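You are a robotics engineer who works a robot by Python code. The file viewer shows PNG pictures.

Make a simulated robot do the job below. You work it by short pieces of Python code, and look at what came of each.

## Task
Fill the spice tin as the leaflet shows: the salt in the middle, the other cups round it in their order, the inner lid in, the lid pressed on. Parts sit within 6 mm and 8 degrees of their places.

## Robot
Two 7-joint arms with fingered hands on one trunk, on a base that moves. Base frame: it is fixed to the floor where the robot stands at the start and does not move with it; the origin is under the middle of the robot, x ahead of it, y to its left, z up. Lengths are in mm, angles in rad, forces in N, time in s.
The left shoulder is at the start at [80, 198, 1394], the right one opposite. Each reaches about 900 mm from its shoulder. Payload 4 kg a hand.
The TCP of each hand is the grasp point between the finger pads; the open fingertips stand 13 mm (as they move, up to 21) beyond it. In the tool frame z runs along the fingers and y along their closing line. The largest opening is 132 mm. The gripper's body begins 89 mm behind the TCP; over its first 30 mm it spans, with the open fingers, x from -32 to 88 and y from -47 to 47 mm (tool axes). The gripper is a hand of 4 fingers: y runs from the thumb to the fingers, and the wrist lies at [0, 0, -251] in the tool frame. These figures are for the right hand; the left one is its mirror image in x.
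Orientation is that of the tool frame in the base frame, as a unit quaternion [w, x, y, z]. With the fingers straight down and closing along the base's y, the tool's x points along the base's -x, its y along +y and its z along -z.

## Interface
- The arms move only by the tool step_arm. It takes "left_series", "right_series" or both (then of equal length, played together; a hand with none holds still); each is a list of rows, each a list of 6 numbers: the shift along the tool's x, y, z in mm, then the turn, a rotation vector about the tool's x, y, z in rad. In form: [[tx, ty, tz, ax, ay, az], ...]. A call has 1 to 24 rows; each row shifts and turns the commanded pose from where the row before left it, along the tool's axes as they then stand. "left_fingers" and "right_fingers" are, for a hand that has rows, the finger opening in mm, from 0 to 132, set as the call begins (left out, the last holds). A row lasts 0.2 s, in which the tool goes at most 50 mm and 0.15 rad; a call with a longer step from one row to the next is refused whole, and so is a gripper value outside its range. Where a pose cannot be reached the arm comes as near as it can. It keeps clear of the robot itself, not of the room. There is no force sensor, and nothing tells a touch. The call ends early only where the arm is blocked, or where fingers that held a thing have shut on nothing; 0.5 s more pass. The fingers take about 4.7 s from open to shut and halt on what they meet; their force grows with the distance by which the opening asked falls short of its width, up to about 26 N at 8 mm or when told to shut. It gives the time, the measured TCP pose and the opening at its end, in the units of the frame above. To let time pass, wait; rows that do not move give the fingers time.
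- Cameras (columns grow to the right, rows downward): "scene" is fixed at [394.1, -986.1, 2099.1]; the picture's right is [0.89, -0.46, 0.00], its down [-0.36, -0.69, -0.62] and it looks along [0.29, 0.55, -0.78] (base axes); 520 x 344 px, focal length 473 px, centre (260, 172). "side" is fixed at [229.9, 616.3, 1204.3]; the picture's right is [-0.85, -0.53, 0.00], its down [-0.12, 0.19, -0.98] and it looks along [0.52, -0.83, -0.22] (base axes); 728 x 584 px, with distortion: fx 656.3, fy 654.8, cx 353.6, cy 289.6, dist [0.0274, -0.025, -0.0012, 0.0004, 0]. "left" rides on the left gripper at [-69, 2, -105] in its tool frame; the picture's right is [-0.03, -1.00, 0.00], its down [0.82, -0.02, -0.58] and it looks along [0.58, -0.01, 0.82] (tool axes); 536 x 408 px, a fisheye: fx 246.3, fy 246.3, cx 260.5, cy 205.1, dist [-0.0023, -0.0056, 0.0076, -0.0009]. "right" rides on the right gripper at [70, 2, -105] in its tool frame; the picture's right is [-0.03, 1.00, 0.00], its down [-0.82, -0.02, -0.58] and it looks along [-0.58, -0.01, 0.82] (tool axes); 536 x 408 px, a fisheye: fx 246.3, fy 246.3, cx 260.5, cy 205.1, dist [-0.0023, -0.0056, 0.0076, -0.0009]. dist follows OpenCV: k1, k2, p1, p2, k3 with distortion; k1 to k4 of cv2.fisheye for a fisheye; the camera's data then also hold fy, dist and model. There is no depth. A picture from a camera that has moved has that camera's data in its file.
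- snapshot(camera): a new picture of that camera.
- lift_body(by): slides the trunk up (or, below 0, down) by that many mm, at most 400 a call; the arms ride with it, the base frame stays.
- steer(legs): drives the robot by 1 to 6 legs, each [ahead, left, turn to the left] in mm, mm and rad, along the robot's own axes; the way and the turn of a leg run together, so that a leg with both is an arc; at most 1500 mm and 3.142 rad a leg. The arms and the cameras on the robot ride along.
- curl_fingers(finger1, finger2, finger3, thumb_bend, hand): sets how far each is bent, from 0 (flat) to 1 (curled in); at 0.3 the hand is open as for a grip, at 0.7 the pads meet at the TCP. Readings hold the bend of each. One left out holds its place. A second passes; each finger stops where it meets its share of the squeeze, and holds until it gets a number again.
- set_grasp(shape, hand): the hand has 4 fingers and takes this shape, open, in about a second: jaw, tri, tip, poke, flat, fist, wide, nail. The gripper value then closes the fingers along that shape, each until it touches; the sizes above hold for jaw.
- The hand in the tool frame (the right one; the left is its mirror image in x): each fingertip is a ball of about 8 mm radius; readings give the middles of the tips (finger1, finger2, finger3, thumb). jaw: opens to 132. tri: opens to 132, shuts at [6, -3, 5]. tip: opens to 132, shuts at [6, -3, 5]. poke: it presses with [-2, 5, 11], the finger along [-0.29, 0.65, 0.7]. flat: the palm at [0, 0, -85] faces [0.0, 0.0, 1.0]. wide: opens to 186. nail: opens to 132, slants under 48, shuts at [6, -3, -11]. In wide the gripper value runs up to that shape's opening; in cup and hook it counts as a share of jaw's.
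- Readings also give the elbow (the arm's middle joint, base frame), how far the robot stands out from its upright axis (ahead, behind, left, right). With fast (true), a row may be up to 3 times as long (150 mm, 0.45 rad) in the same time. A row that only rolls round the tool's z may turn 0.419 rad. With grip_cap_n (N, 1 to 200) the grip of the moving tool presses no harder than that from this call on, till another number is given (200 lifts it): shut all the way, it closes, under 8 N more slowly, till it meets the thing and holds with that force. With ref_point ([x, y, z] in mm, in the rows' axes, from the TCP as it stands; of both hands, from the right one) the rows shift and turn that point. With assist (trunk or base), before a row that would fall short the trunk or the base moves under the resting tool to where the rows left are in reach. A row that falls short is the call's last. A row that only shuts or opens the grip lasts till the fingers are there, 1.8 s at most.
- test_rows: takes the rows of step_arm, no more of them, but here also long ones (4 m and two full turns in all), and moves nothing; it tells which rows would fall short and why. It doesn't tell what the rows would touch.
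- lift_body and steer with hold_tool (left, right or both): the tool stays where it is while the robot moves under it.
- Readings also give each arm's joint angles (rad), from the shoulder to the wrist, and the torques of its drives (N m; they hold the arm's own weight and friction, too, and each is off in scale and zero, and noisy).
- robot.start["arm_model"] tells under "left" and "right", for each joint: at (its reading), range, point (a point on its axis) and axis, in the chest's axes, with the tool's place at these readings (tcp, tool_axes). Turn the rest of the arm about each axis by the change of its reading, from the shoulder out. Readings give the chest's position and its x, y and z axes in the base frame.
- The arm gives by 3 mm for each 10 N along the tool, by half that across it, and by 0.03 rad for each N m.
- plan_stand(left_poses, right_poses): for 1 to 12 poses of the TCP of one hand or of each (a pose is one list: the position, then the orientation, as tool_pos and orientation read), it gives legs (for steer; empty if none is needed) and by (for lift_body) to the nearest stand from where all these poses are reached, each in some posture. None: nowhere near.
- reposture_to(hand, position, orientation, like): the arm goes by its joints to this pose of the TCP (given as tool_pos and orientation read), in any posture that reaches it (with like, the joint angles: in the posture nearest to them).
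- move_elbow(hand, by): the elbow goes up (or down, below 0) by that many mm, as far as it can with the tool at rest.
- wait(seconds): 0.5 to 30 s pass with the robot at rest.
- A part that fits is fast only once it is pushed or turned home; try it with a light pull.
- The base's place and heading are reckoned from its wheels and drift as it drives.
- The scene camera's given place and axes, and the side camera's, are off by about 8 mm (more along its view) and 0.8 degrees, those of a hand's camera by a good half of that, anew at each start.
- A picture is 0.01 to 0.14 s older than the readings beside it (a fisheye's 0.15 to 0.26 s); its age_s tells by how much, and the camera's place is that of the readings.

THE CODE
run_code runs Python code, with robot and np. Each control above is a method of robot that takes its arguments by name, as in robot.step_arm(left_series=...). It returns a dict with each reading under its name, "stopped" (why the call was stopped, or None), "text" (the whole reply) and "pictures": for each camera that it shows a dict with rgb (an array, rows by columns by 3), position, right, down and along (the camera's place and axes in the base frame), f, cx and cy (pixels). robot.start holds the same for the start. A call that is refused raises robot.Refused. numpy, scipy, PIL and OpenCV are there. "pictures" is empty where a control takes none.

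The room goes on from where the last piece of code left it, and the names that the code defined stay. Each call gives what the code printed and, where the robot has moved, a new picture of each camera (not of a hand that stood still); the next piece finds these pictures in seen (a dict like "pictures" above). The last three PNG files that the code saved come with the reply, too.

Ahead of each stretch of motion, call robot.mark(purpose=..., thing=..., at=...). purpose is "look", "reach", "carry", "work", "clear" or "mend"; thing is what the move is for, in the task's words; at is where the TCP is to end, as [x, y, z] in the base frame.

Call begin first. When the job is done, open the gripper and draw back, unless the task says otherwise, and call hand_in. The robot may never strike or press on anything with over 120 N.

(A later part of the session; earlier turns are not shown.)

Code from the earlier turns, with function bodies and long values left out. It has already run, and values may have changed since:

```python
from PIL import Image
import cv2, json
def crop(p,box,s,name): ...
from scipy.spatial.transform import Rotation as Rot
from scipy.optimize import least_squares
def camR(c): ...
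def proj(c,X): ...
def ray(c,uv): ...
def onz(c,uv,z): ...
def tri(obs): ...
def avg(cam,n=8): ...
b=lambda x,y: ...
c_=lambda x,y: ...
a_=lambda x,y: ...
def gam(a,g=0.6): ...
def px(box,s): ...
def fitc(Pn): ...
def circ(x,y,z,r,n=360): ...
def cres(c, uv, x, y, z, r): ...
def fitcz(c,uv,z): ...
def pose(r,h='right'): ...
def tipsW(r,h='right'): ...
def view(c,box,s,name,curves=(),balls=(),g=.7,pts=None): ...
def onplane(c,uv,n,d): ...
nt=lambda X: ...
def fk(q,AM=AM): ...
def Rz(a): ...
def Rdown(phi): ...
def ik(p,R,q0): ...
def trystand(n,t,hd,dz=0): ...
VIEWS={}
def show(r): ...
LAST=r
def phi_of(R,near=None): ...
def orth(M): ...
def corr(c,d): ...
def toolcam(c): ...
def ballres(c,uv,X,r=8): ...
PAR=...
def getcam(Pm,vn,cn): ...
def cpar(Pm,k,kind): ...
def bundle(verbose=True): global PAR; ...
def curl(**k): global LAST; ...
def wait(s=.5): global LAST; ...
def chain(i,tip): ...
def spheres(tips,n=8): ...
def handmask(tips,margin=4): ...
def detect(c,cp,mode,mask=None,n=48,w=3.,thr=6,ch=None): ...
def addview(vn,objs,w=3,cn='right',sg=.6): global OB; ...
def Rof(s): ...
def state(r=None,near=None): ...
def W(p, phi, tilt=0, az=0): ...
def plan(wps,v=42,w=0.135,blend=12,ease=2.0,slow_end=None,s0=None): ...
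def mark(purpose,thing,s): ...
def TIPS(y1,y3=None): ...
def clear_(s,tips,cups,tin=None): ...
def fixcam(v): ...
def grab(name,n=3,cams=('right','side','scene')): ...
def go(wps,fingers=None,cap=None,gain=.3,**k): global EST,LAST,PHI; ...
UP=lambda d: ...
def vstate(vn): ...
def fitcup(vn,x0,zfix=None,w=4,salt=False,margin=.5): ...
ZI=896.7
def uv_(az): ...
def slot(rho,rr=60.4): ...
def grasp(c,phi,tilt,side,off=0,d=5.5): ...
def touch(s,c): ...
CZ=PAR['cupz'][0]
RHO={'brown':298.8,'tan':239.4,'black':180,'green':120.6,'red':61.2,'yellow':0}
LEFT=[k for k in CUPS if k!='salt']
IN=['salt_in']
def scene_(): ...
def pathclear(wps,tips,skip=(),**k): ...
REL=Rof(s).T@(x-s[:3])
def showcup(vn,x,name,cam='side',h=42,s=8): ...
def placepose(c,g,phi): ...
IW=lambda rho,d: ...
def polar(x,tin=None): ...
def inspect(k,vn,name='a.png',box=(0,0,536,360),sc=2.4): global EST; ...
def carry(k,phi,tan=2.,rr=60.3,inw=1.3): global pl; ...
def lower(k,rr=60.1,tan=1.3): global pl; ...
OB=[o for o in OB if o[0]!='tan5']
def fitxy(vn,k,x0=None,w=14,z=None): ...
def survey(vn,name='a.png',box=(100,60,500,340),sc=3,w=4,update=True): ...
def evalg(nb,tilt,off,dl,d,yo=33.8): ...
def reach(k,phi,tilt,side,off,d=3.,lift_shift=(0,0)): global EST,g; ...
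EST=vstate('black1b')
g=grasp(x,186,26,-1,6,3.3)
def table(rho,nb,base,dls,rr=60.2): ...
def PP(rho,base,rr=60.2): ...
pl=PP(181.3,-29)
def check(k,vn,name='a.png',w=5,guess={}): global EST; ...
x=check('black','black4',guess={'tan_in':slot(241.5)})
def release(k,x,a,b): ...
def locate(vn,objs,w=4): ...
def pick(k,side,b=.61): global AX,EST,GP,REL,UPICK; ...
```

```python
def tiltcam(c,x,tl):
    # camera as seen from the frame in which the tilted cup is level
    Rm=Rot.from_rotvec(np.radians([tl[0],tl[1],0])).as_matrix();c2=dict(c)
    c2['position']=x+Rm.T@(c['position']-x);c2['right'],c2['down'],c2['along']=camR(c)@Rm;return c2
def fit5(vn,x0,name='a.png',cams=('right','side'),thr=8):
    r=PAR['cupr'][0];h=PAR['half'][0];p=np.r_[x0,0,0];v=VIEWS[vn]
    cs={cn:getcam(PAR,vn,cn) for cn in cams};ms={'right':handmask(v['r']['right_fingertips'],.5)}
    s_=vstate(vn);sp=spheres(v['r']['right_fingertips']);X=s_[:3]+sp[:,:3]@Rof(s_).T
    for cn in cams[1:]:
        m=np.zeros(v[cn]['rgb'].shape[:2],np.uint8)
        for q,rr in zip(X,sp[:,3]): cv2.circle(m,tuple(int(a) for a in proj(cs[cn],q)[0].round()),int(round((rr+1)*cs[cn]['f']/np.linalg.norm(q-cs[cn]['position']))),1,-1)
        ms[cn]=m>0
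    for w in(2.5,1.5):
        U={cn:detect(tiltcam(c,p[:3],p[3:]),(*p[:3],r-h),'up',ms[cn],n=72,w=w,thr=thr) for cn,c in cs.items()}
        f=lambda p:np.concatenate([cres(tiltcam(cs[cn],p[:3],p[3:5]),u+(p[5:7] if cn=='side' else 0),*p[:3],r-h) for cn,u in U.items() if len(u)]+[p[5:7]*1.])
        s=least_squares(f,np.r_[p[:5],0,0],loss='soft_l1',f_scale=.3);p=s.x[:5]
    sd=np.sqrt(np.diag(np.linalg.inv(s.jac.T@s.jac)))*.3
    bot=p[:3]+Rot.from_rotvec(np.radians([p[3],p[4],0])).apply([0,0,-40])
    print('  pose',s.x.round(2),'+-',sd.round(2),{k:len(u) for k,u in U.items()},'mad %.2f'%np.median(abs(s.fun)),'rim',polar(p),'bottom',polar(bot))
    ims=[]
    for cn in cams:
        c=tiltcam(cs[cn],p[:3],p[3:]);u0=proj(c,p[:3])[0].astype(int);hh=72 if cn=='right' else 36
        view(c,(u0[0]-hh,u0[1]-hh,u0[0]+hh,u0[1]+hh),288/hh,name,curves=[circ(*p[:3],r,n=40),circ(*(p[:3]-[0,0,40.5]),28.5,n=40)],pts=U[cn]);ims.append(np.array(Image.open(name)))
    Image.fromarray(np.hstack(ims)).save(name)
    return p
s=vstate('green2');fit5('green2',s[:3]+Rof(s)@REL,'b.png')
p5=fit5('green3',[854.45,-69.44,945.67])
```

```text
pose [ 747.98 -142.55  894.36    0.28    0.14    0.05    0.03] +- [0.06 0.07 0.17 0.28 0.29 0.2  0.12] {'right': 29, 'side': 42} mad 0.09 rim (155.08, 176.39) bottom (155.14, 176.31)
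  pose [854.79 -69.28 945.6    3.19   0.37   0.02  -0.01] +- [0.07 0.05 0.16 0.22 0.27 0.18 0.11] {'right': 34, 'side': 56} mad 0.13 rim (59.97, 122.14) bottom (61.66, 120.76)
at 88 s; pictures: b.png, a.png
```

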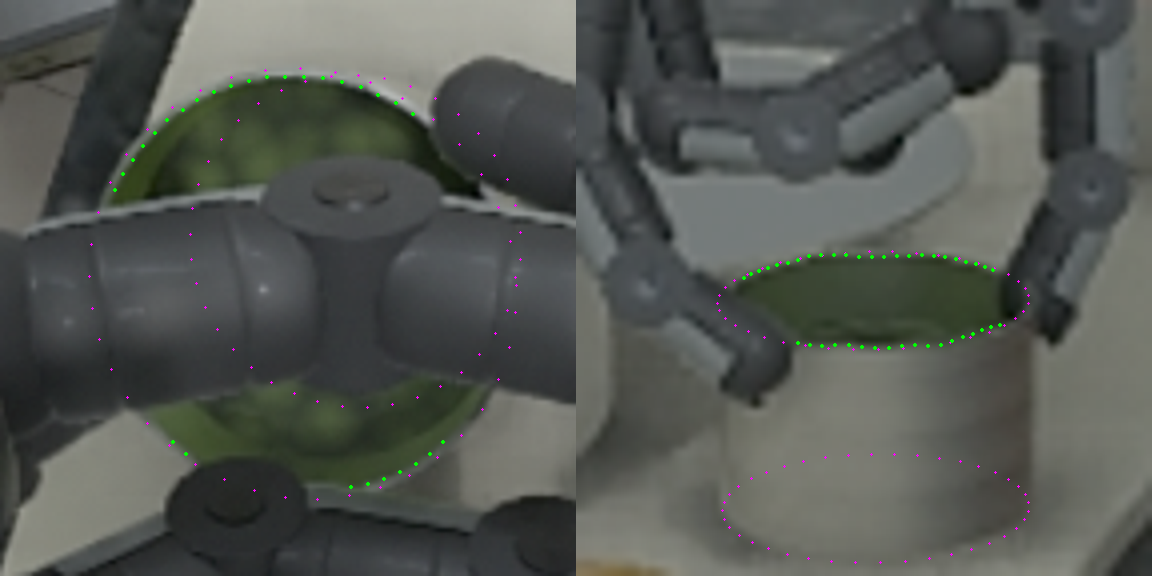

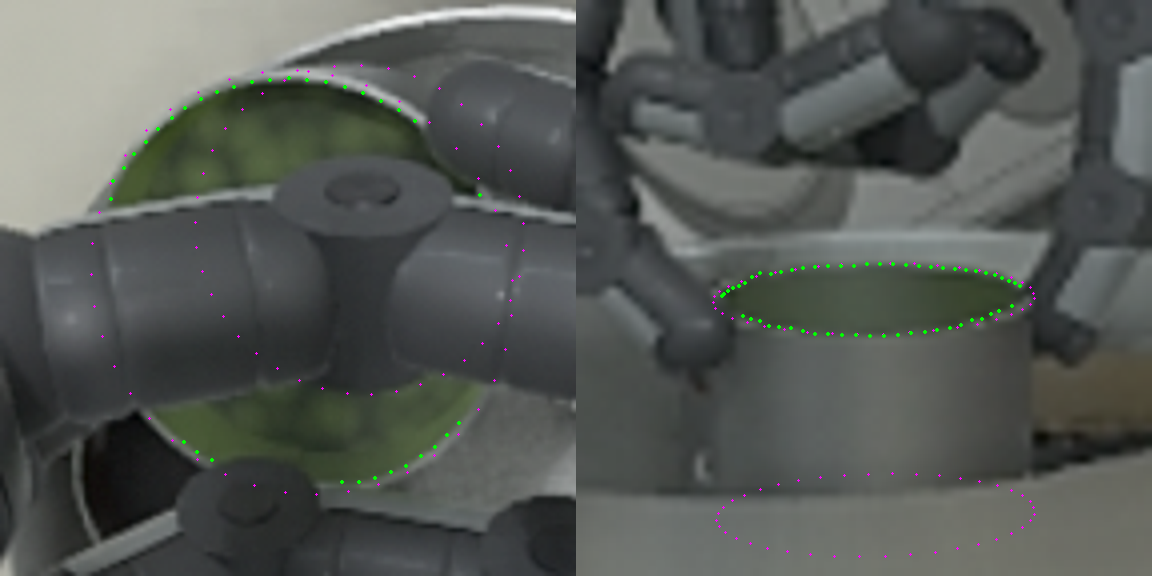

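```python
def st_of(p,R):
    q=Rot.from_matrix(R).as_quat();return state({'right_tool_pos':p,'right_orientation':[q[3],*q[:3]]})
def relevel(vn,p5,k=.92):
    global REL,GP,EST
    EST=vstate(vn);REL=Rof(EST).T@(p5[:3]-EST[:3])
    GP=st_of(EST[:3],Rot.from_rotvec(-k*np.radians([p5[3],p5[4],0])).as_matrix()@Rof(EST))
relevel('green3',p5);print(REL,GP)
table(122,{'black':(*PAR['black_in'],ZI)},-29,range(0,5),60.3)
pl=PP(121.8,-27,60.3)
go([PP(120.5,-27,60.1)+UP(46),PP(120.8,-27,60.2)+UP(20),pl+UP(-.3)],v=11,w=.06,blend=1.2,slow_end=2.5,ease=4)
wait(.5)
x=check('green','green4')
```

```text
[-3.015 -0.282  0.519] [854.34  -66.626 947.083  93.714  12.79   17.61 ]
0 {'black': -0.3, 'tin': 7.2} open {'black': 0.5, 'tin': 3.9} [30.6 34.3]
1 {'black': -0.9, 'tin': 7.4} open {'black': -0.1, 'tin': 4.6} [30.6 34.3]
2 {'black': -1.5, 'tin': 7.0} open {'black': -0.8, 'tin': 5.2} [30.6 34.3]
3 {'black': -2.0, 'tin': 6.5} open {'black': -1.4, 'tin': 5.9} [30.6 34.3]
4 {'black': -2.6, 'tin': 6.1} open {'black': -2.0, 'tin': 6.0} [30.6 34.3]
9 rows; stopped None state [855.2 -64.2 898.7  94.9  12.3  18. ] err [ 0.93  1.87  0.95  0.1  -0.2   0.16] q [0.658, 0.403, 0.354, 0.883, 2.51, 2.419, 2.138] chest [227.4, -172.1, 1400.0]
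 tips [[17.7, 25.8, 5.8], [-18.2, -22.0, -43.8], [-18.8, -29.8, 7.2], [17.5, 29.1, -38.0]] [0.6, 1.0, 0.56, 1.0]
[855.0, -64.2, 898.7]  tips [[17.7, 25.8, 5.8], [-18.2, -22.0, -43.8], [-18.8, -29.8, 7.2], [17.5, 29.1, -38.0]] [0.6, 1.0, 0.56, 1.0] 29.3 90.8
  d [-0.87  1.46  1.34 -0.33  2.   -2.22] [('yellow', 19), ('yellow', 14), ('tin', 21)] mad 0.13 vstate [853.85 -66.7  898.73  94.68  12.23  17.91]
  tin [ 899.5  -109.24] [0.04 0.05] 44
  salt_in [ 899.56 -110.1 ] [-0.14 -0.91] 18
  tan_in [ 885.94 -169.58] [ 0.23 -1.17] 37
  black_in [ 844.2  -128.59] [-0.52 -1.07] 22
{'salt_in': (0.86, 258.16), 'brown_in': (60.75, 300.12), 'tan_in': (61.85, 241.33), 'black_in': (58.59, 183.28)}
  cup [854.39 -69.5  897.39] 32 32 mad 0.25
slip [ 0.033 -0.087 -0.005] polar (60.12, 122.63) torques [-0.16, 15.84, 11.3, 5.92, 0.36, 0.34, 0.1]
{'salt_in': 60.74, 'brown_in': 120.84, 'tan_in': 104.94, 'black_in': 59.96} {'salt_in': 19.2, 'brown_in': 51.9, 'tan_in': 49.3, 'black_in': -0.7, 'tin': 7.5} open {'salt_in': 19.2, 'brown_in': 51.9, 'tan_in': 49.3, 'black_in': 0.1, 'tin': 4.8} [30.6 34.3]
at 91 s; pictures: scene, right, side, a.png
```

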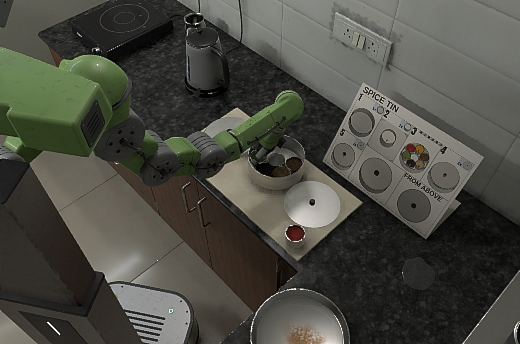

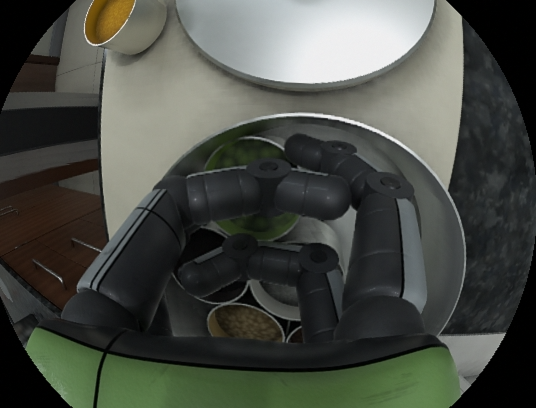

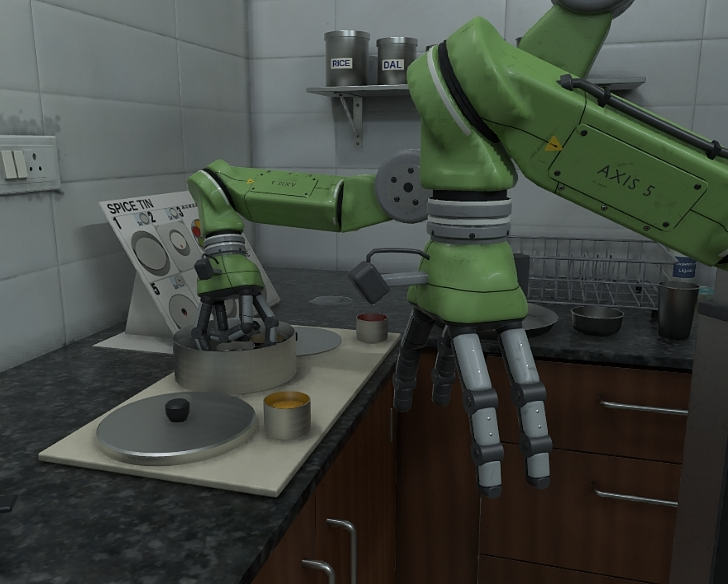

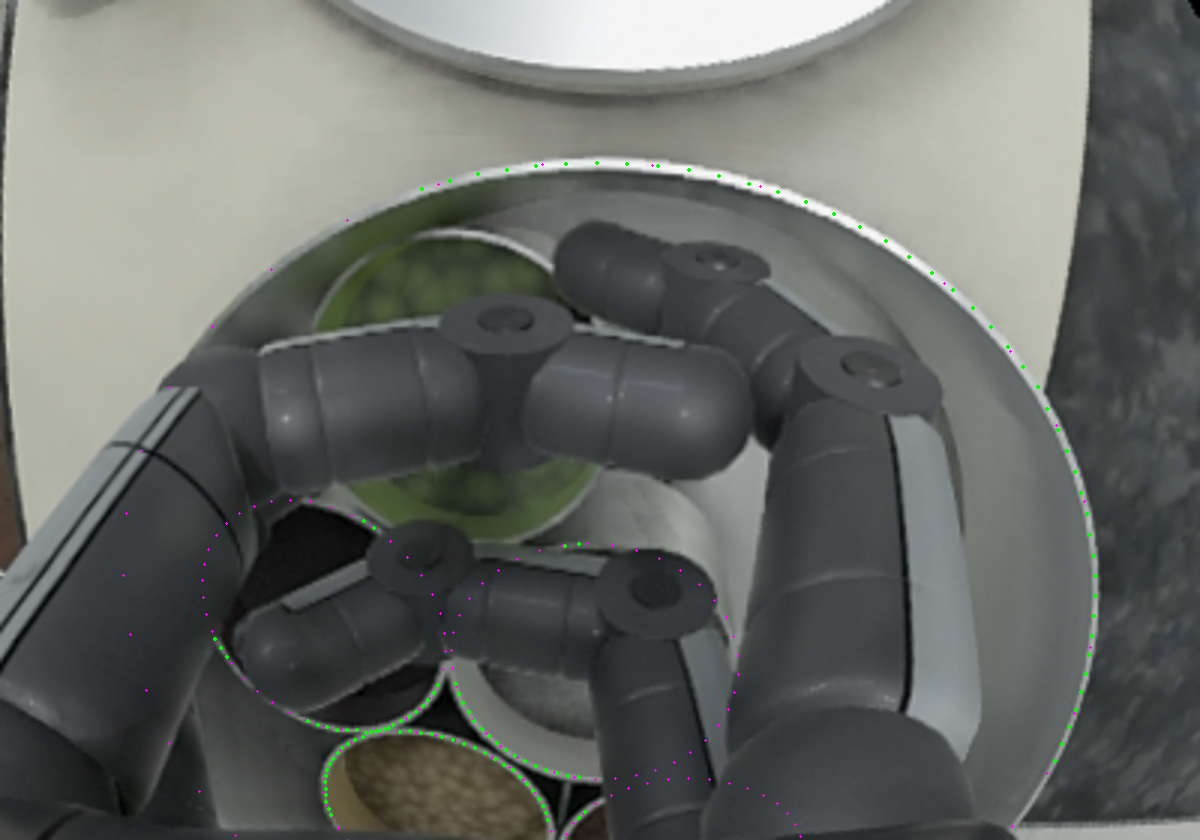

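```python
def release(k,x,a):
    mark('clear',k+' spice cup',pl+UP(56))
    PAR[k+'_in']=x[:2].copy();IN.append(k+'_in')
    curl(finger1=a[0],finger3=a[1])
    check(k,k+'5','a.png',w=4)
release('green',x,(.558,.547))
```

```text
None [855.0, -64.3, 898.8]  tips [[17.4, 32.9, 6.0], [-18.2, -22.0, -43.8], [-17.9, -33.1, 4.8], [17.5, 29.1, -38.0]] [0.55, 1.0, 0.54, 1.0] 29.0 92.0
  d [-0.81  1.46  1.28 -0.32  1.95 -2.15] [('yellow', 18), ('yellow', 14), ('tin', 21)] mad 0.12 vstate [853.93 -66.74 898.87  94.7   12.23  17.91]
  tin [ 899.53 -109.17] [0.03 0.07] 45
  salt_in [ 899.43 -110.04] [-0.13  0.06] 18
  tan_in [ 885.97 -169.55] [0.02 0.03] 37
  black_in [ 844.2 -128.6] [-0.   -0.01] 23
  green_in [854.93 -69.75] [ 0.55 -0.24] 34
{'salt_in': (0.88, 247.74), 'brown_in': (60.78, 300.06), 'tan_in': (61.88, 241.34), 'black_in': (58.65, 183.35), 'green_in': (59.52, 122.52)}
  cup [854.97 -69.51 897.53] 35 37 mad 0.18
slip [ 0.528 -0.051 -0.005] polar (59.65, 122.33) torques [-0.18, 16.12, 11.03, 5.67, 0.43, 0.34, 0.11]
{'salt_in': 60.17, 'brown_in': 120.41, 'tan_in': 104.73, 'black_in': 60.07} {'salt_in': 19.4, 'brown_in': 51.9, 'tan_in': 49.3, 'black_in': -0.3, 'tin': 6.2} open {'salt_in': 19.4, 'brown_in': 51.9, 'tan_in': 49.3, 'black_in': 0.0, 'tin': 5.1} [30.9 33.9]
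at 92 s; pictures: scene, side, a.png
```

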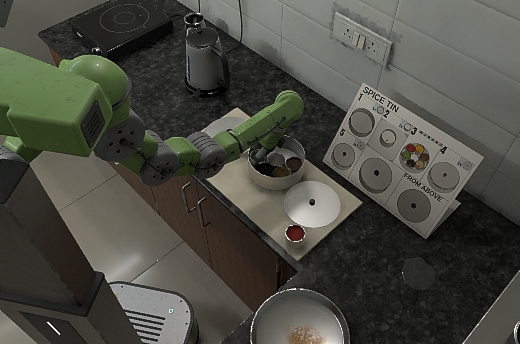

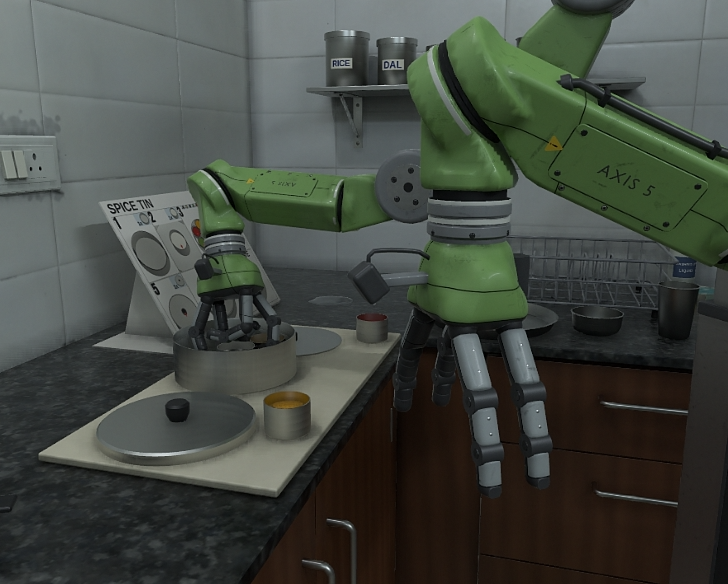

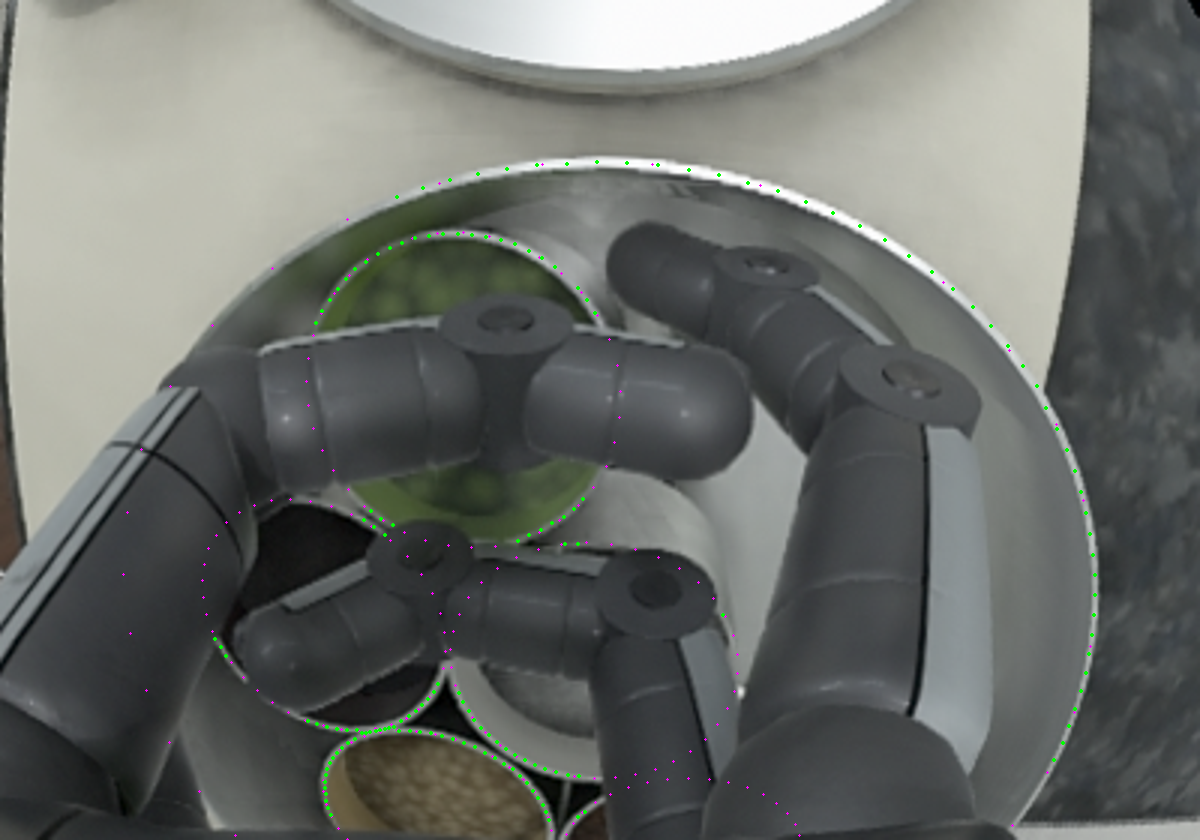

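```python
reach('red',185,22,1,4,3.6)
```

```text
{'red': 7.9, 'salt_in': 23.0, 'black_in': 0.8, 'green_in': -0.4, 'tin': 6.4}
19 rows; stopped None state [ 818.5 -377.2  912.4  185.1   17.2  -14. ] err [ 2.4   0.04 -0.58  0.13  0.31  0.1 ] q [1.464, -0.216, 0.803, 1.204, 2.784, 2.154, -0.049] chest [226.1, -173.2, 1397.6]
 tips [[17.4, 31.9, 4.7], [-18.2, -22.0, -43.8], [-17.9, -33.1, 4.8], [17.5, 29.1, -38.0]] [0.55, 1.0, 0.54, 1.0]
None [818.8, -376.9, 911.9]  tips [[18.1, 38.9, 5.1], [-18.2, -22.0, -43.8], [-18.0, -39.5, 4.7], [17.5, 29.1, -38.0]] [0.51, 1.0, 0.51, 1.0] 29.2 97.0
  d [ 0.01 -0.65  0.27  0.04  1.33 -1.19] [('yellow', 3), ('yellow', 15), ('red', 12), ('red', 12)] mad 0.20 vstate [ 817.58 -376.85  910.5   184.93   17.05  -14.08]
  cup [ 814.74 -378.9   893.95] 32 41 mad 0.11
4 rows; stopped None state [ 817.3 -377.8  897.   185.    17.   -14.1] err [ 1.19 -0.53  2.02  0.02  0.18  0.06] q [1.47, -0.208, 0.768, 1.194, 2.812, 2.1, -0.035] chest [226.0, -173.1, 1397.6]
 tips [[18.1, 38.9, 5.1], [-18.2, -22.0, -43.8], [-18.0, -39.5, 4.7], [17.5, 29.1, -38.0]] [0.51, 1.0, 0.51, 1.0]
[817.6, -377.5, 896.9]  tips [[18.1, 38.9, 5.1], [-18.2, -22.0, -43.8], [-18.0, -39.5, 4.7], [17.5, 29.1, -38.0]] [0.51, 1.0, 0.51, 1.0] 29.2 98.8
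  d [-0.15 -0.39 -0.06  0.07  0.65 -1.1 ] [('yellow', 13), ('red', 9), ('red', 7)] mad 0.16 vstate [ 816.44 -378.34  895.97  184.97   17.05  -14.04]
  cup [ 814.72 -378.79  893.94] 25 29 mad 0.10
off 3.33 along 1.01 depth 2.61 touch [33.71162517217316, 31.402187077711908]
at 99 s; pictures: scene, right, side, a.png, b.png
```

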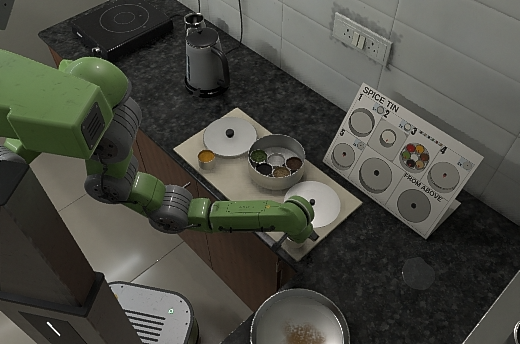

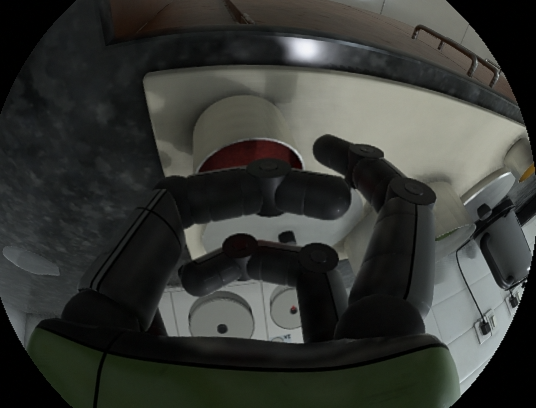

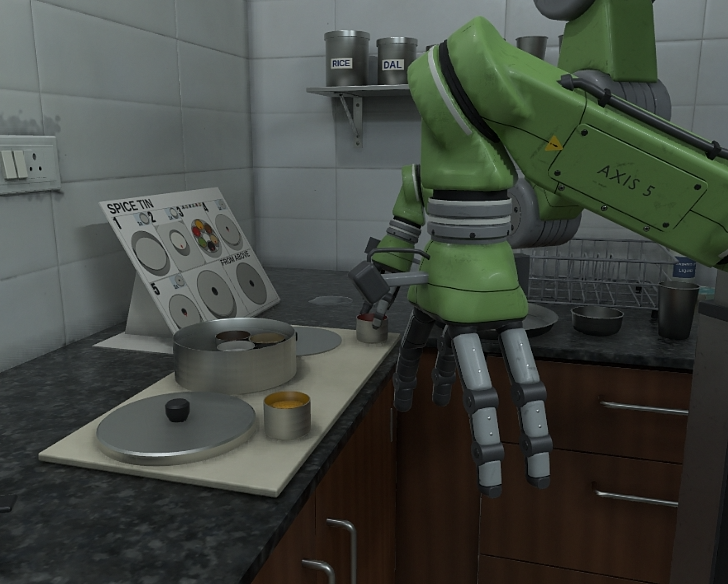

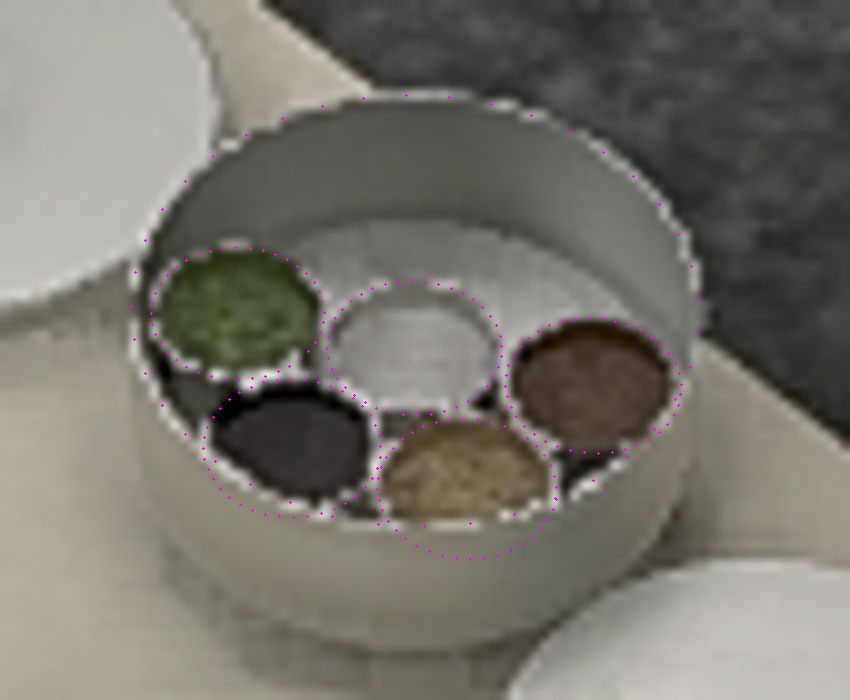

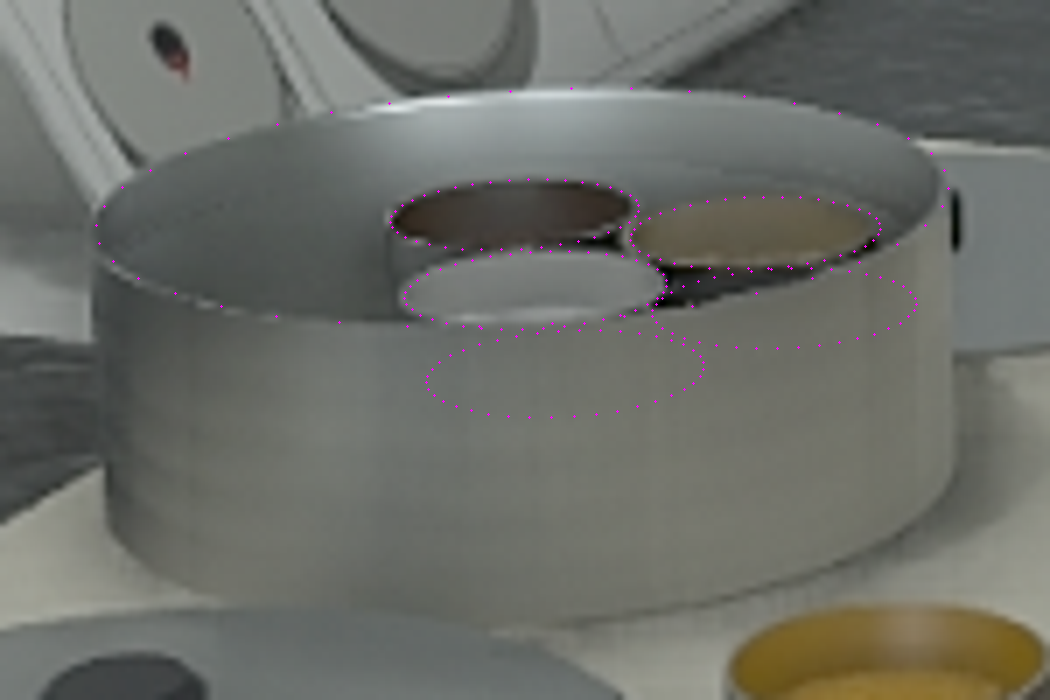

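```python
go([g],v=4)
pick('red',1)
RHO['red']=63
table(63,{'green':(*PAR['green_in'],ZI)},151,range(-4,5),60.4)
carry('red',63+151-1,rr=60.4)
```

```text
2 rows; stopped None state [ 816.6 -376.3  895.5  185.    17.   -14.1] err [0.49 0.97 0.52 0.02 0.18 0.06] q [1.466, -0.211, 0.766, 1.197, 2.813, 2.094, -0.03] chest [226.0, -173.1, 1397.6]
 tips [[18.1, 38.9, 5.1], [-18.2, -22.0, -43.8], [-18.0, -39.5, 4.7], [17.5, 29.1, -38.0]] [0.51, 1.0, 0.51, 1.0]
None [816.7, -376.3, 895.8]  tips [[18.1, 29.4, 5.5], [-18.2, -22.0, -43.8], [-18.1, -26.3, 5.2], [17.5, 29.1, -38.0]] [0.57, 1.0, 0.59, 1.0] 29.4 100.6
  d [-0.1   0.02 -0.42  0.72 -1.1   2.09] [('yellow', 12), ('red', 4), ('red', 6), ('tin', 9)] mad 0.29 vstate [ 816.24 -376.94  896.09  185.14   17.06  -14.09]
  cup [ 814.64 -378.75  893.95] 13 25 mad 0.11
REL [ 2.694 -1.426  1.08 ] off 5.13 along -1.30 depth 2.52
-4 {'green': 0.6, 'tin': 3.2} open {'green': 1.6, 'tin': 0.7} [32.6 32.4]
-3 {'green': 0.0, 'tin': 3.8} open {'green': 0.9, 'tin': 1.3} [32.6 32.4]
-2 {'green': -0.6, 'tin': 4.4} open {'green': 0.2, 'tin': 1.9} [32.6 32.4]
-1 {'green': -1.2, 'tin': 5.1} open {'green': -0.4, 'tin': 2.6} [32.6 32.4]
0 {'green': -1.7, 'tin': 5.7} open {'green': -1.1, 'tin': 3.2} [32.6 32.4]
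1 {'green': -2.3, 'tin': 6.3} open {'green': -1.8, 'tin': 3.9} [32.6 32.4]
2 {'green': -2.9, 'tin': 7.0} open {'green': -2.4, 'tin': 4.5} [32.6 32.4]
3 {'green': -3.4, 'tin': 7.2} open {'green': -3.0, 'tin': 5.2} [32.6 32.4]
4 {'green': -3.9, 'tin': 6.8} open {'green': -3.7, 'tin': 5.8} [32.6 32.4]
at place {'salt_in': 18.8, 'brown_in': 33.7, 'tan_in': 50.6, 'black_in': 46.0, 'green_in': -1.2, 'tin': 5.1} open {'salt_in': 18.8, 'brown_in': 33.7, 'tan_in': 50.6, 'black_in': 46.0, 'green_in': -0.2, 'tin': 2.0}
17 rows; stopped None state [913.9 -48.9 946.  212.8  21.3  -4.5] err [ 0.76  1.27 -2.85 -0.15 -0.37 -0.03] q [0.686, 0.147, 0.637, 1.044, 2.808, 2.042, 0.295] chest [227.3, -170.9, 1396.4]
 tips [[16.8, 29.8, 7.3], [-18.2, -22.0, -43.8], [-17.6, -24.4, 6.3], [17.5, 29.1, -38.0]] [0.57, 1.0, 0.6, 1.0]
[913.9, -49.2, 946.2]  tips [[16.8, 29.8, 7.3], [-18.2, -22.0, -43.8], [-17.6, -24.4, 6.3], [17.5, 29.1, -38.0]] [0.57, 1.0, 0.6, 1.0] 29.8 104.9
  d [-0.04 -1.21 -0.97  0.53  0.62 -0.29] [('tin', 19), ('salt_in', 17), ('brown_in', 31), ('brown_in', 24), ('tan_in', 10), ('tan_in', 4), ('black_in', 6), ('black_in', 5), ('green_in', 28), ('green_in', 22), ('yellow', 13), ('yellow', 11)] mad 0.30 vstate [912.47 -50.5  945.48 212.78  21.43  -4.59]
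  cup [909.95 -52.52 943.34] 21 24 mad 0.21
slip [-1.951  0.337 -0.001] polar (57.6, 63.58) torques [-0.25, 14.59, 12.03, 6.37, 0.46, 0.13, 0.11]
{'salt_in': 58.48, 'brown_in': 104.3, 'tan_in': 119.46, 'black_in': 100.56, 'green_in': 57.65}
at 105 s; pictures: scene, right, side, a.png, b.png
```

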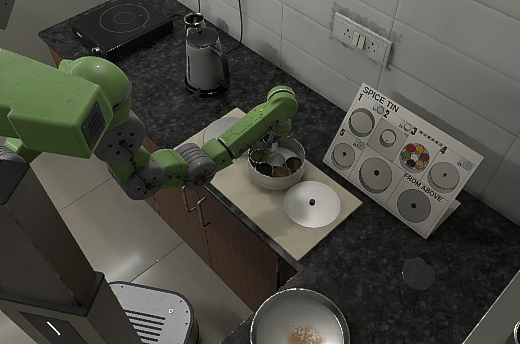

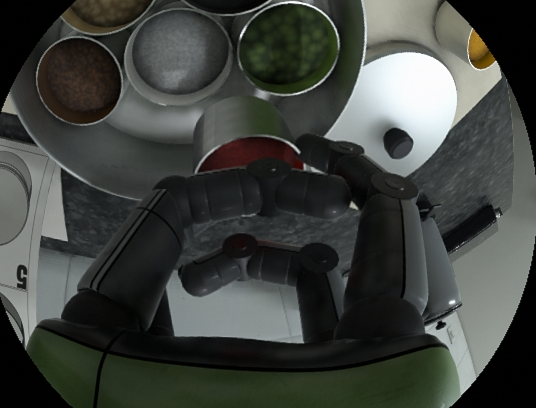

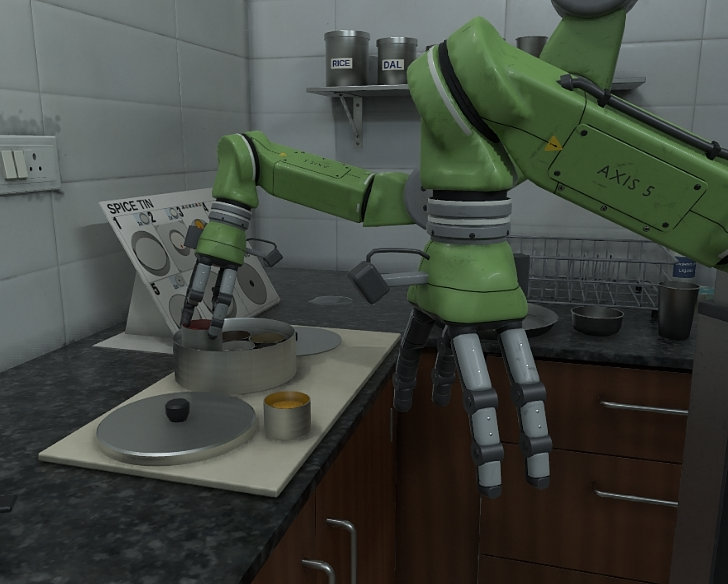

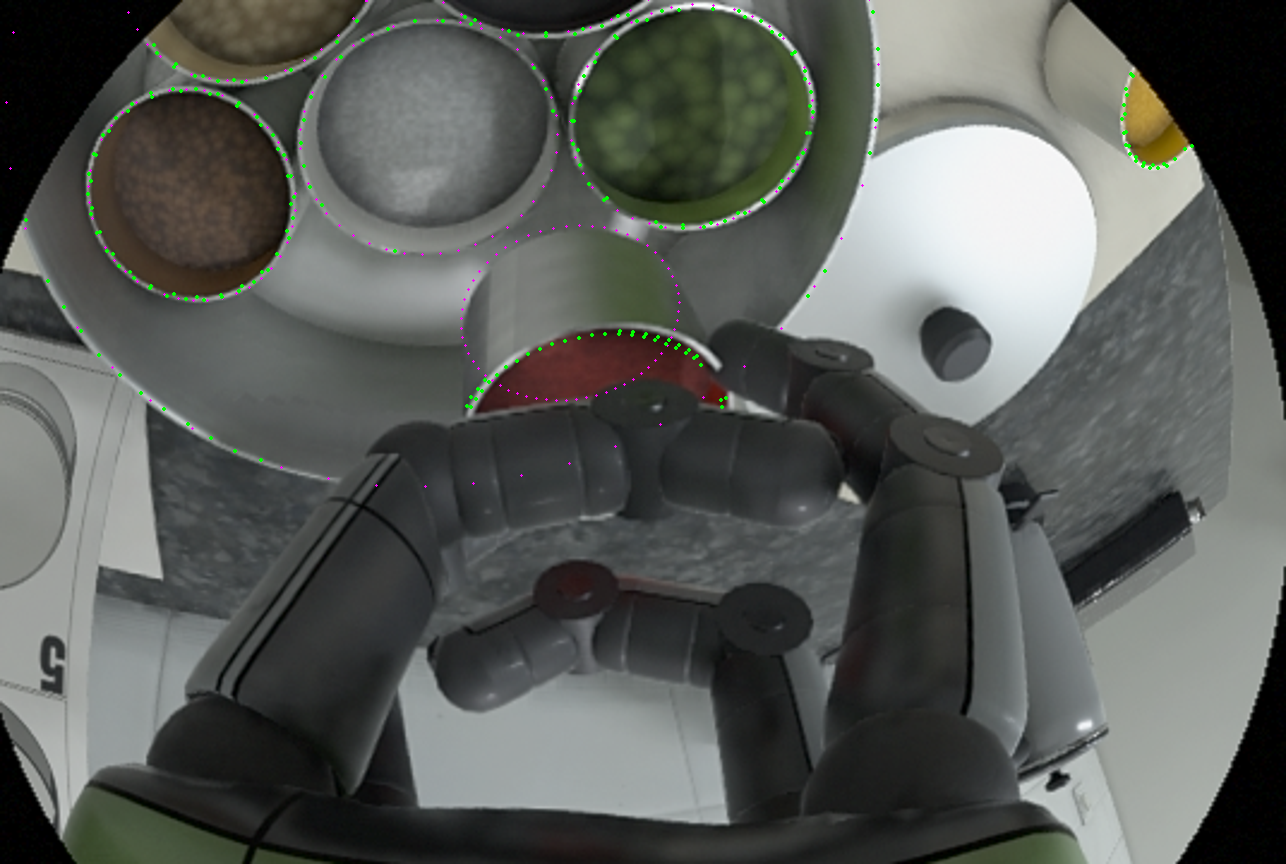

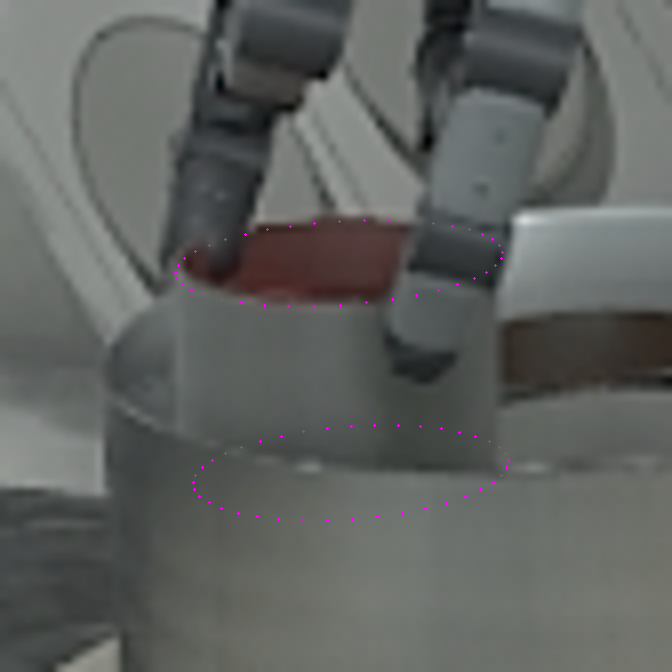

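```python
def mini(vns,objs,fixed=(),iters=2):
    for it in range(iters):
        for vn in vns: addview(vn,objs+list(fixed),2.5)
        ob=[o for o in OB if o[0] in vns and o[1]=='right' and o[2] in objs+list(fixed)]
        keys=objs+['d_'+v for v in vns]+['floor'];sz=np.cumsum([0]+[len(PAR[k]) for k in keys]);x0=np.concatenate([PAR[k] for k in keys])
        un=lambda x:{**PAR,**{k:x[sz[i]:sz[i+1]] for i,k in enumerate(keys)}}
        def f(x):
            Pm=un(x);cs={vn:getcam(Pm,vn,'right') for vn in vns}
            return np.concatenate([cres(cs[o[0]],o[4],*cpar(Pm,o[2],o[3]))/(o[5] if o[2]!='tin' else .4) for o in ob]+[Pm['d_'+v]/[.8,.8,.8,2,2,2] for v in vns]+[(Pm[k]-PAR[k])/(.3 if k=='tin' else 3) for k in objs]+[(Pm['floor']-2.7)/.5])
        s=least_squares(f,x0,loss='soft_l1');PAR.update(un(s.x))
    print('mad %.2f'%(np.median(abs(s.fun))*.6),'tin',PAR['tin'],'floor',PAR['floor'],{k:polar(PAR[k]) for k in objs if k!='tin'},[PAR['d_'+v].round(1) for v in vns])
mini(['green5','red3'],['tin']+IN,['yellow'])
s=vstate('red3');print(s)
p5=fit5('red3',[909.95,-52.52,943.5])
```

```text
mad 0.19 tin [ 900.094 -108.655] floor [2.766] {'salt_in': (0.7, 245.46), 'brown_in': (60.98, 299.63), 'tan_in': (61.23, 241.38), 'black_in': (58.03, 183.01), 'green_in': (59.54, 122.55)} [array([-0.3,  1.4,  1.1, -1.7,  0.8,  1. ]), array([-0.2, -0.6, -0.4, -0.4,  0.6, -0.5])]
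[913.045 -50.055 945.539 212.771  21.392  -4.548]
  pose [910.68 -52.31 944.38   1.1   -2.44   0.05  -0.13] +- [0.14 0.22 0.36 0.41 0.46 0.28 0.27] {'right': 24, 'side': 24} mad 0.10 rim (57.33, 63.36) bottom (58.42, 61.86)
at 105 s; pictures: a.png
```

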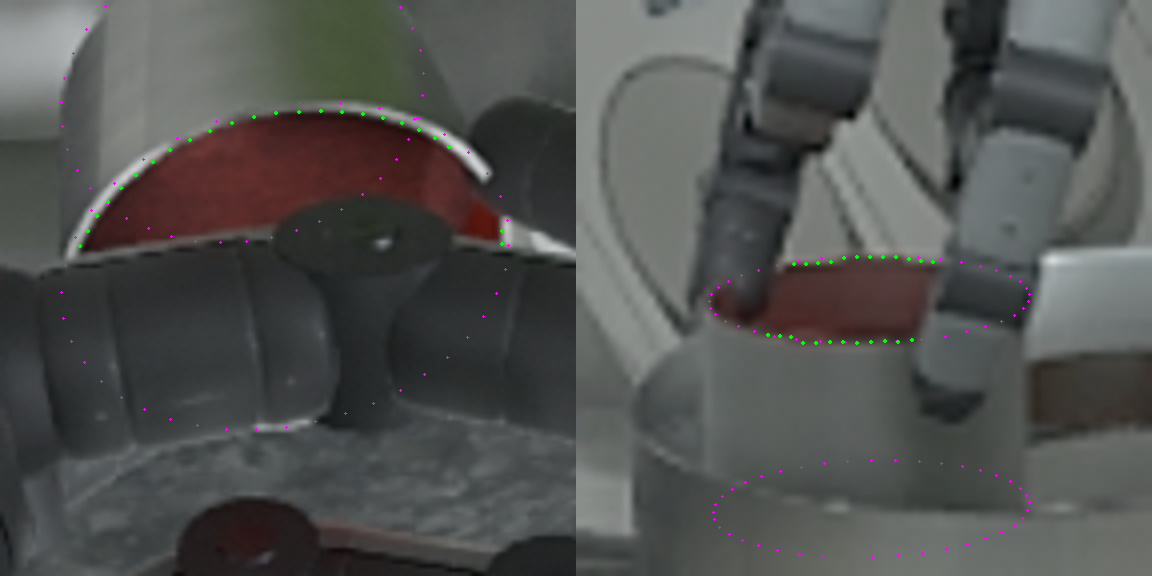

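```python
relevel('red3',p5);print(REL,GP)
table(63.3,{'green':(*PAR['green_in'],ZI)},151,range(-1,4),60.1)
pl=PP(63.3,152,60.1)
go([PP(61.5,152,59.9)+UP(45.5),PP(61.8,152,60)+UP(20),pl+UP(-.3)],v=10,w=.05,blend=1.0,slow_end=2.5,ease=4)
wait(.5)
x=check('red','red4')
view(getcam(PAR,'red4','right'),(0,0,536,260),2.4,'a.png',curves=[circ(*cpar(PAR,n,'mid'),n=40) for n in IN+['tin']]+[circ(*x,28.6,n=40)])
```

```text
[3.462 0.179 0.071] [913.045 -50.055 945.539 212.389  20.363  -2.398]
-1 {'green': -0.8, 'tin': 6.1} open {'green': 0.0, 'tin': 2.7} [34.3 30.4]
0 {'green': -1.4, 'tin': 6.7} open {'green': -0.7, 'tin': 3.4} [34.3 30.4]
1 {'green': -1.9, 'tin': 6.9} open {'green': -1.3, 'tin': 4.0} [34.3 30.4]
2 {'green': -2.5, 'tin': 6.5} open {'green': -1.9, 'tin': 4.6} [34.3 30.4]
3 {'green': -3.1, 'tin': 6.1} open {'green': -2.6, 'tin': 5.3} [34.3 30.4]
10 rows; stopped None state [914.7 -46.9 898.3 215.3  20.3  -1.4] err [ 1.16  0.31  0.87  0.01 -0.12  0.01] q [0.677, 0.239, 0.518, 0.927, 2.862, 1.923, 0.283] chest [227.2, -171.1, 1396.4]
 tips [[16.8, 29.8, 7.3], [-18.2, -22.0, -43.8], [-17.6, -24.4, 6.3], [17.5, 29.1, -38.0]] [0.56, 1.0, 0.6, 1.0]
[914.6, -46.9, 898.3]  tips [[16.8, 29.8, 7.3], [-18.2, -22.0, -43.8], [-17.6, -24.4, 6.3], [17.5, 29.1, -38.0]] [0.56, 1.0, 0.6, 1.0] 29.8 107.6
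  d [ 0.55 -0.26 -0.29 -0.43  0.57  2.04] [('yellow', 8), ('yellow', 7), ('tin', 11)] mad 0.22 vstate [914.27 -46.29 898.12 215.34  20.29  -1.4 ]
  tin [ 900.16 -108.58] [0.06 0.07] 27
  salt_in [ 900.24 -109.08] [0.25 0.27] 42
  brown_in [ 944.24 -150.91] [0.55 0.39] 47
  tan_in [ 886.85 -168.05] [0.14 0.35] 18
  black_in [ 845.23 -127.41] [0.01 0.15] 18
  green_in [855.52 -68.82] [0.06 0.42] 60
{'salt_in': (0.5, 263.97), 'brown_in': (61.11, 300.17), 'tan_in': (60.94, 241.39), 'black_in': (58.06, 182.91), 'green_in': (59.78, 122.3)}
  cup [911.96 -48.3  897.1 ] 23 22 mad 0.28
slip [-0.022  0.386 -0.   ] polar (61.43, 62.92) torques [0.0, 14.41, 11.19, 5.88, 0.26, 0.11, 0.11]
{'salt_in': 61.9, 'brown_in': 107.57, 'tan_in': 122.36, 'black_in': 103.49, 'green_in': 60.05} {'salt_in': 19.2, 'brown_in': 33.9, 'tan_in': 53.3, 'black_in': 48.4, 'green_in': -1.1, 'tin': 5.9} open {'salt_in': 19.2, 'brown_in': 33.9, 'tan_in': 53.3, 'black_in': 48.4, 'green_in': -0.5, 'tin': 3.4} [34.5 30.4]
at 108 s; pictures: scene, right, side, a.png
```

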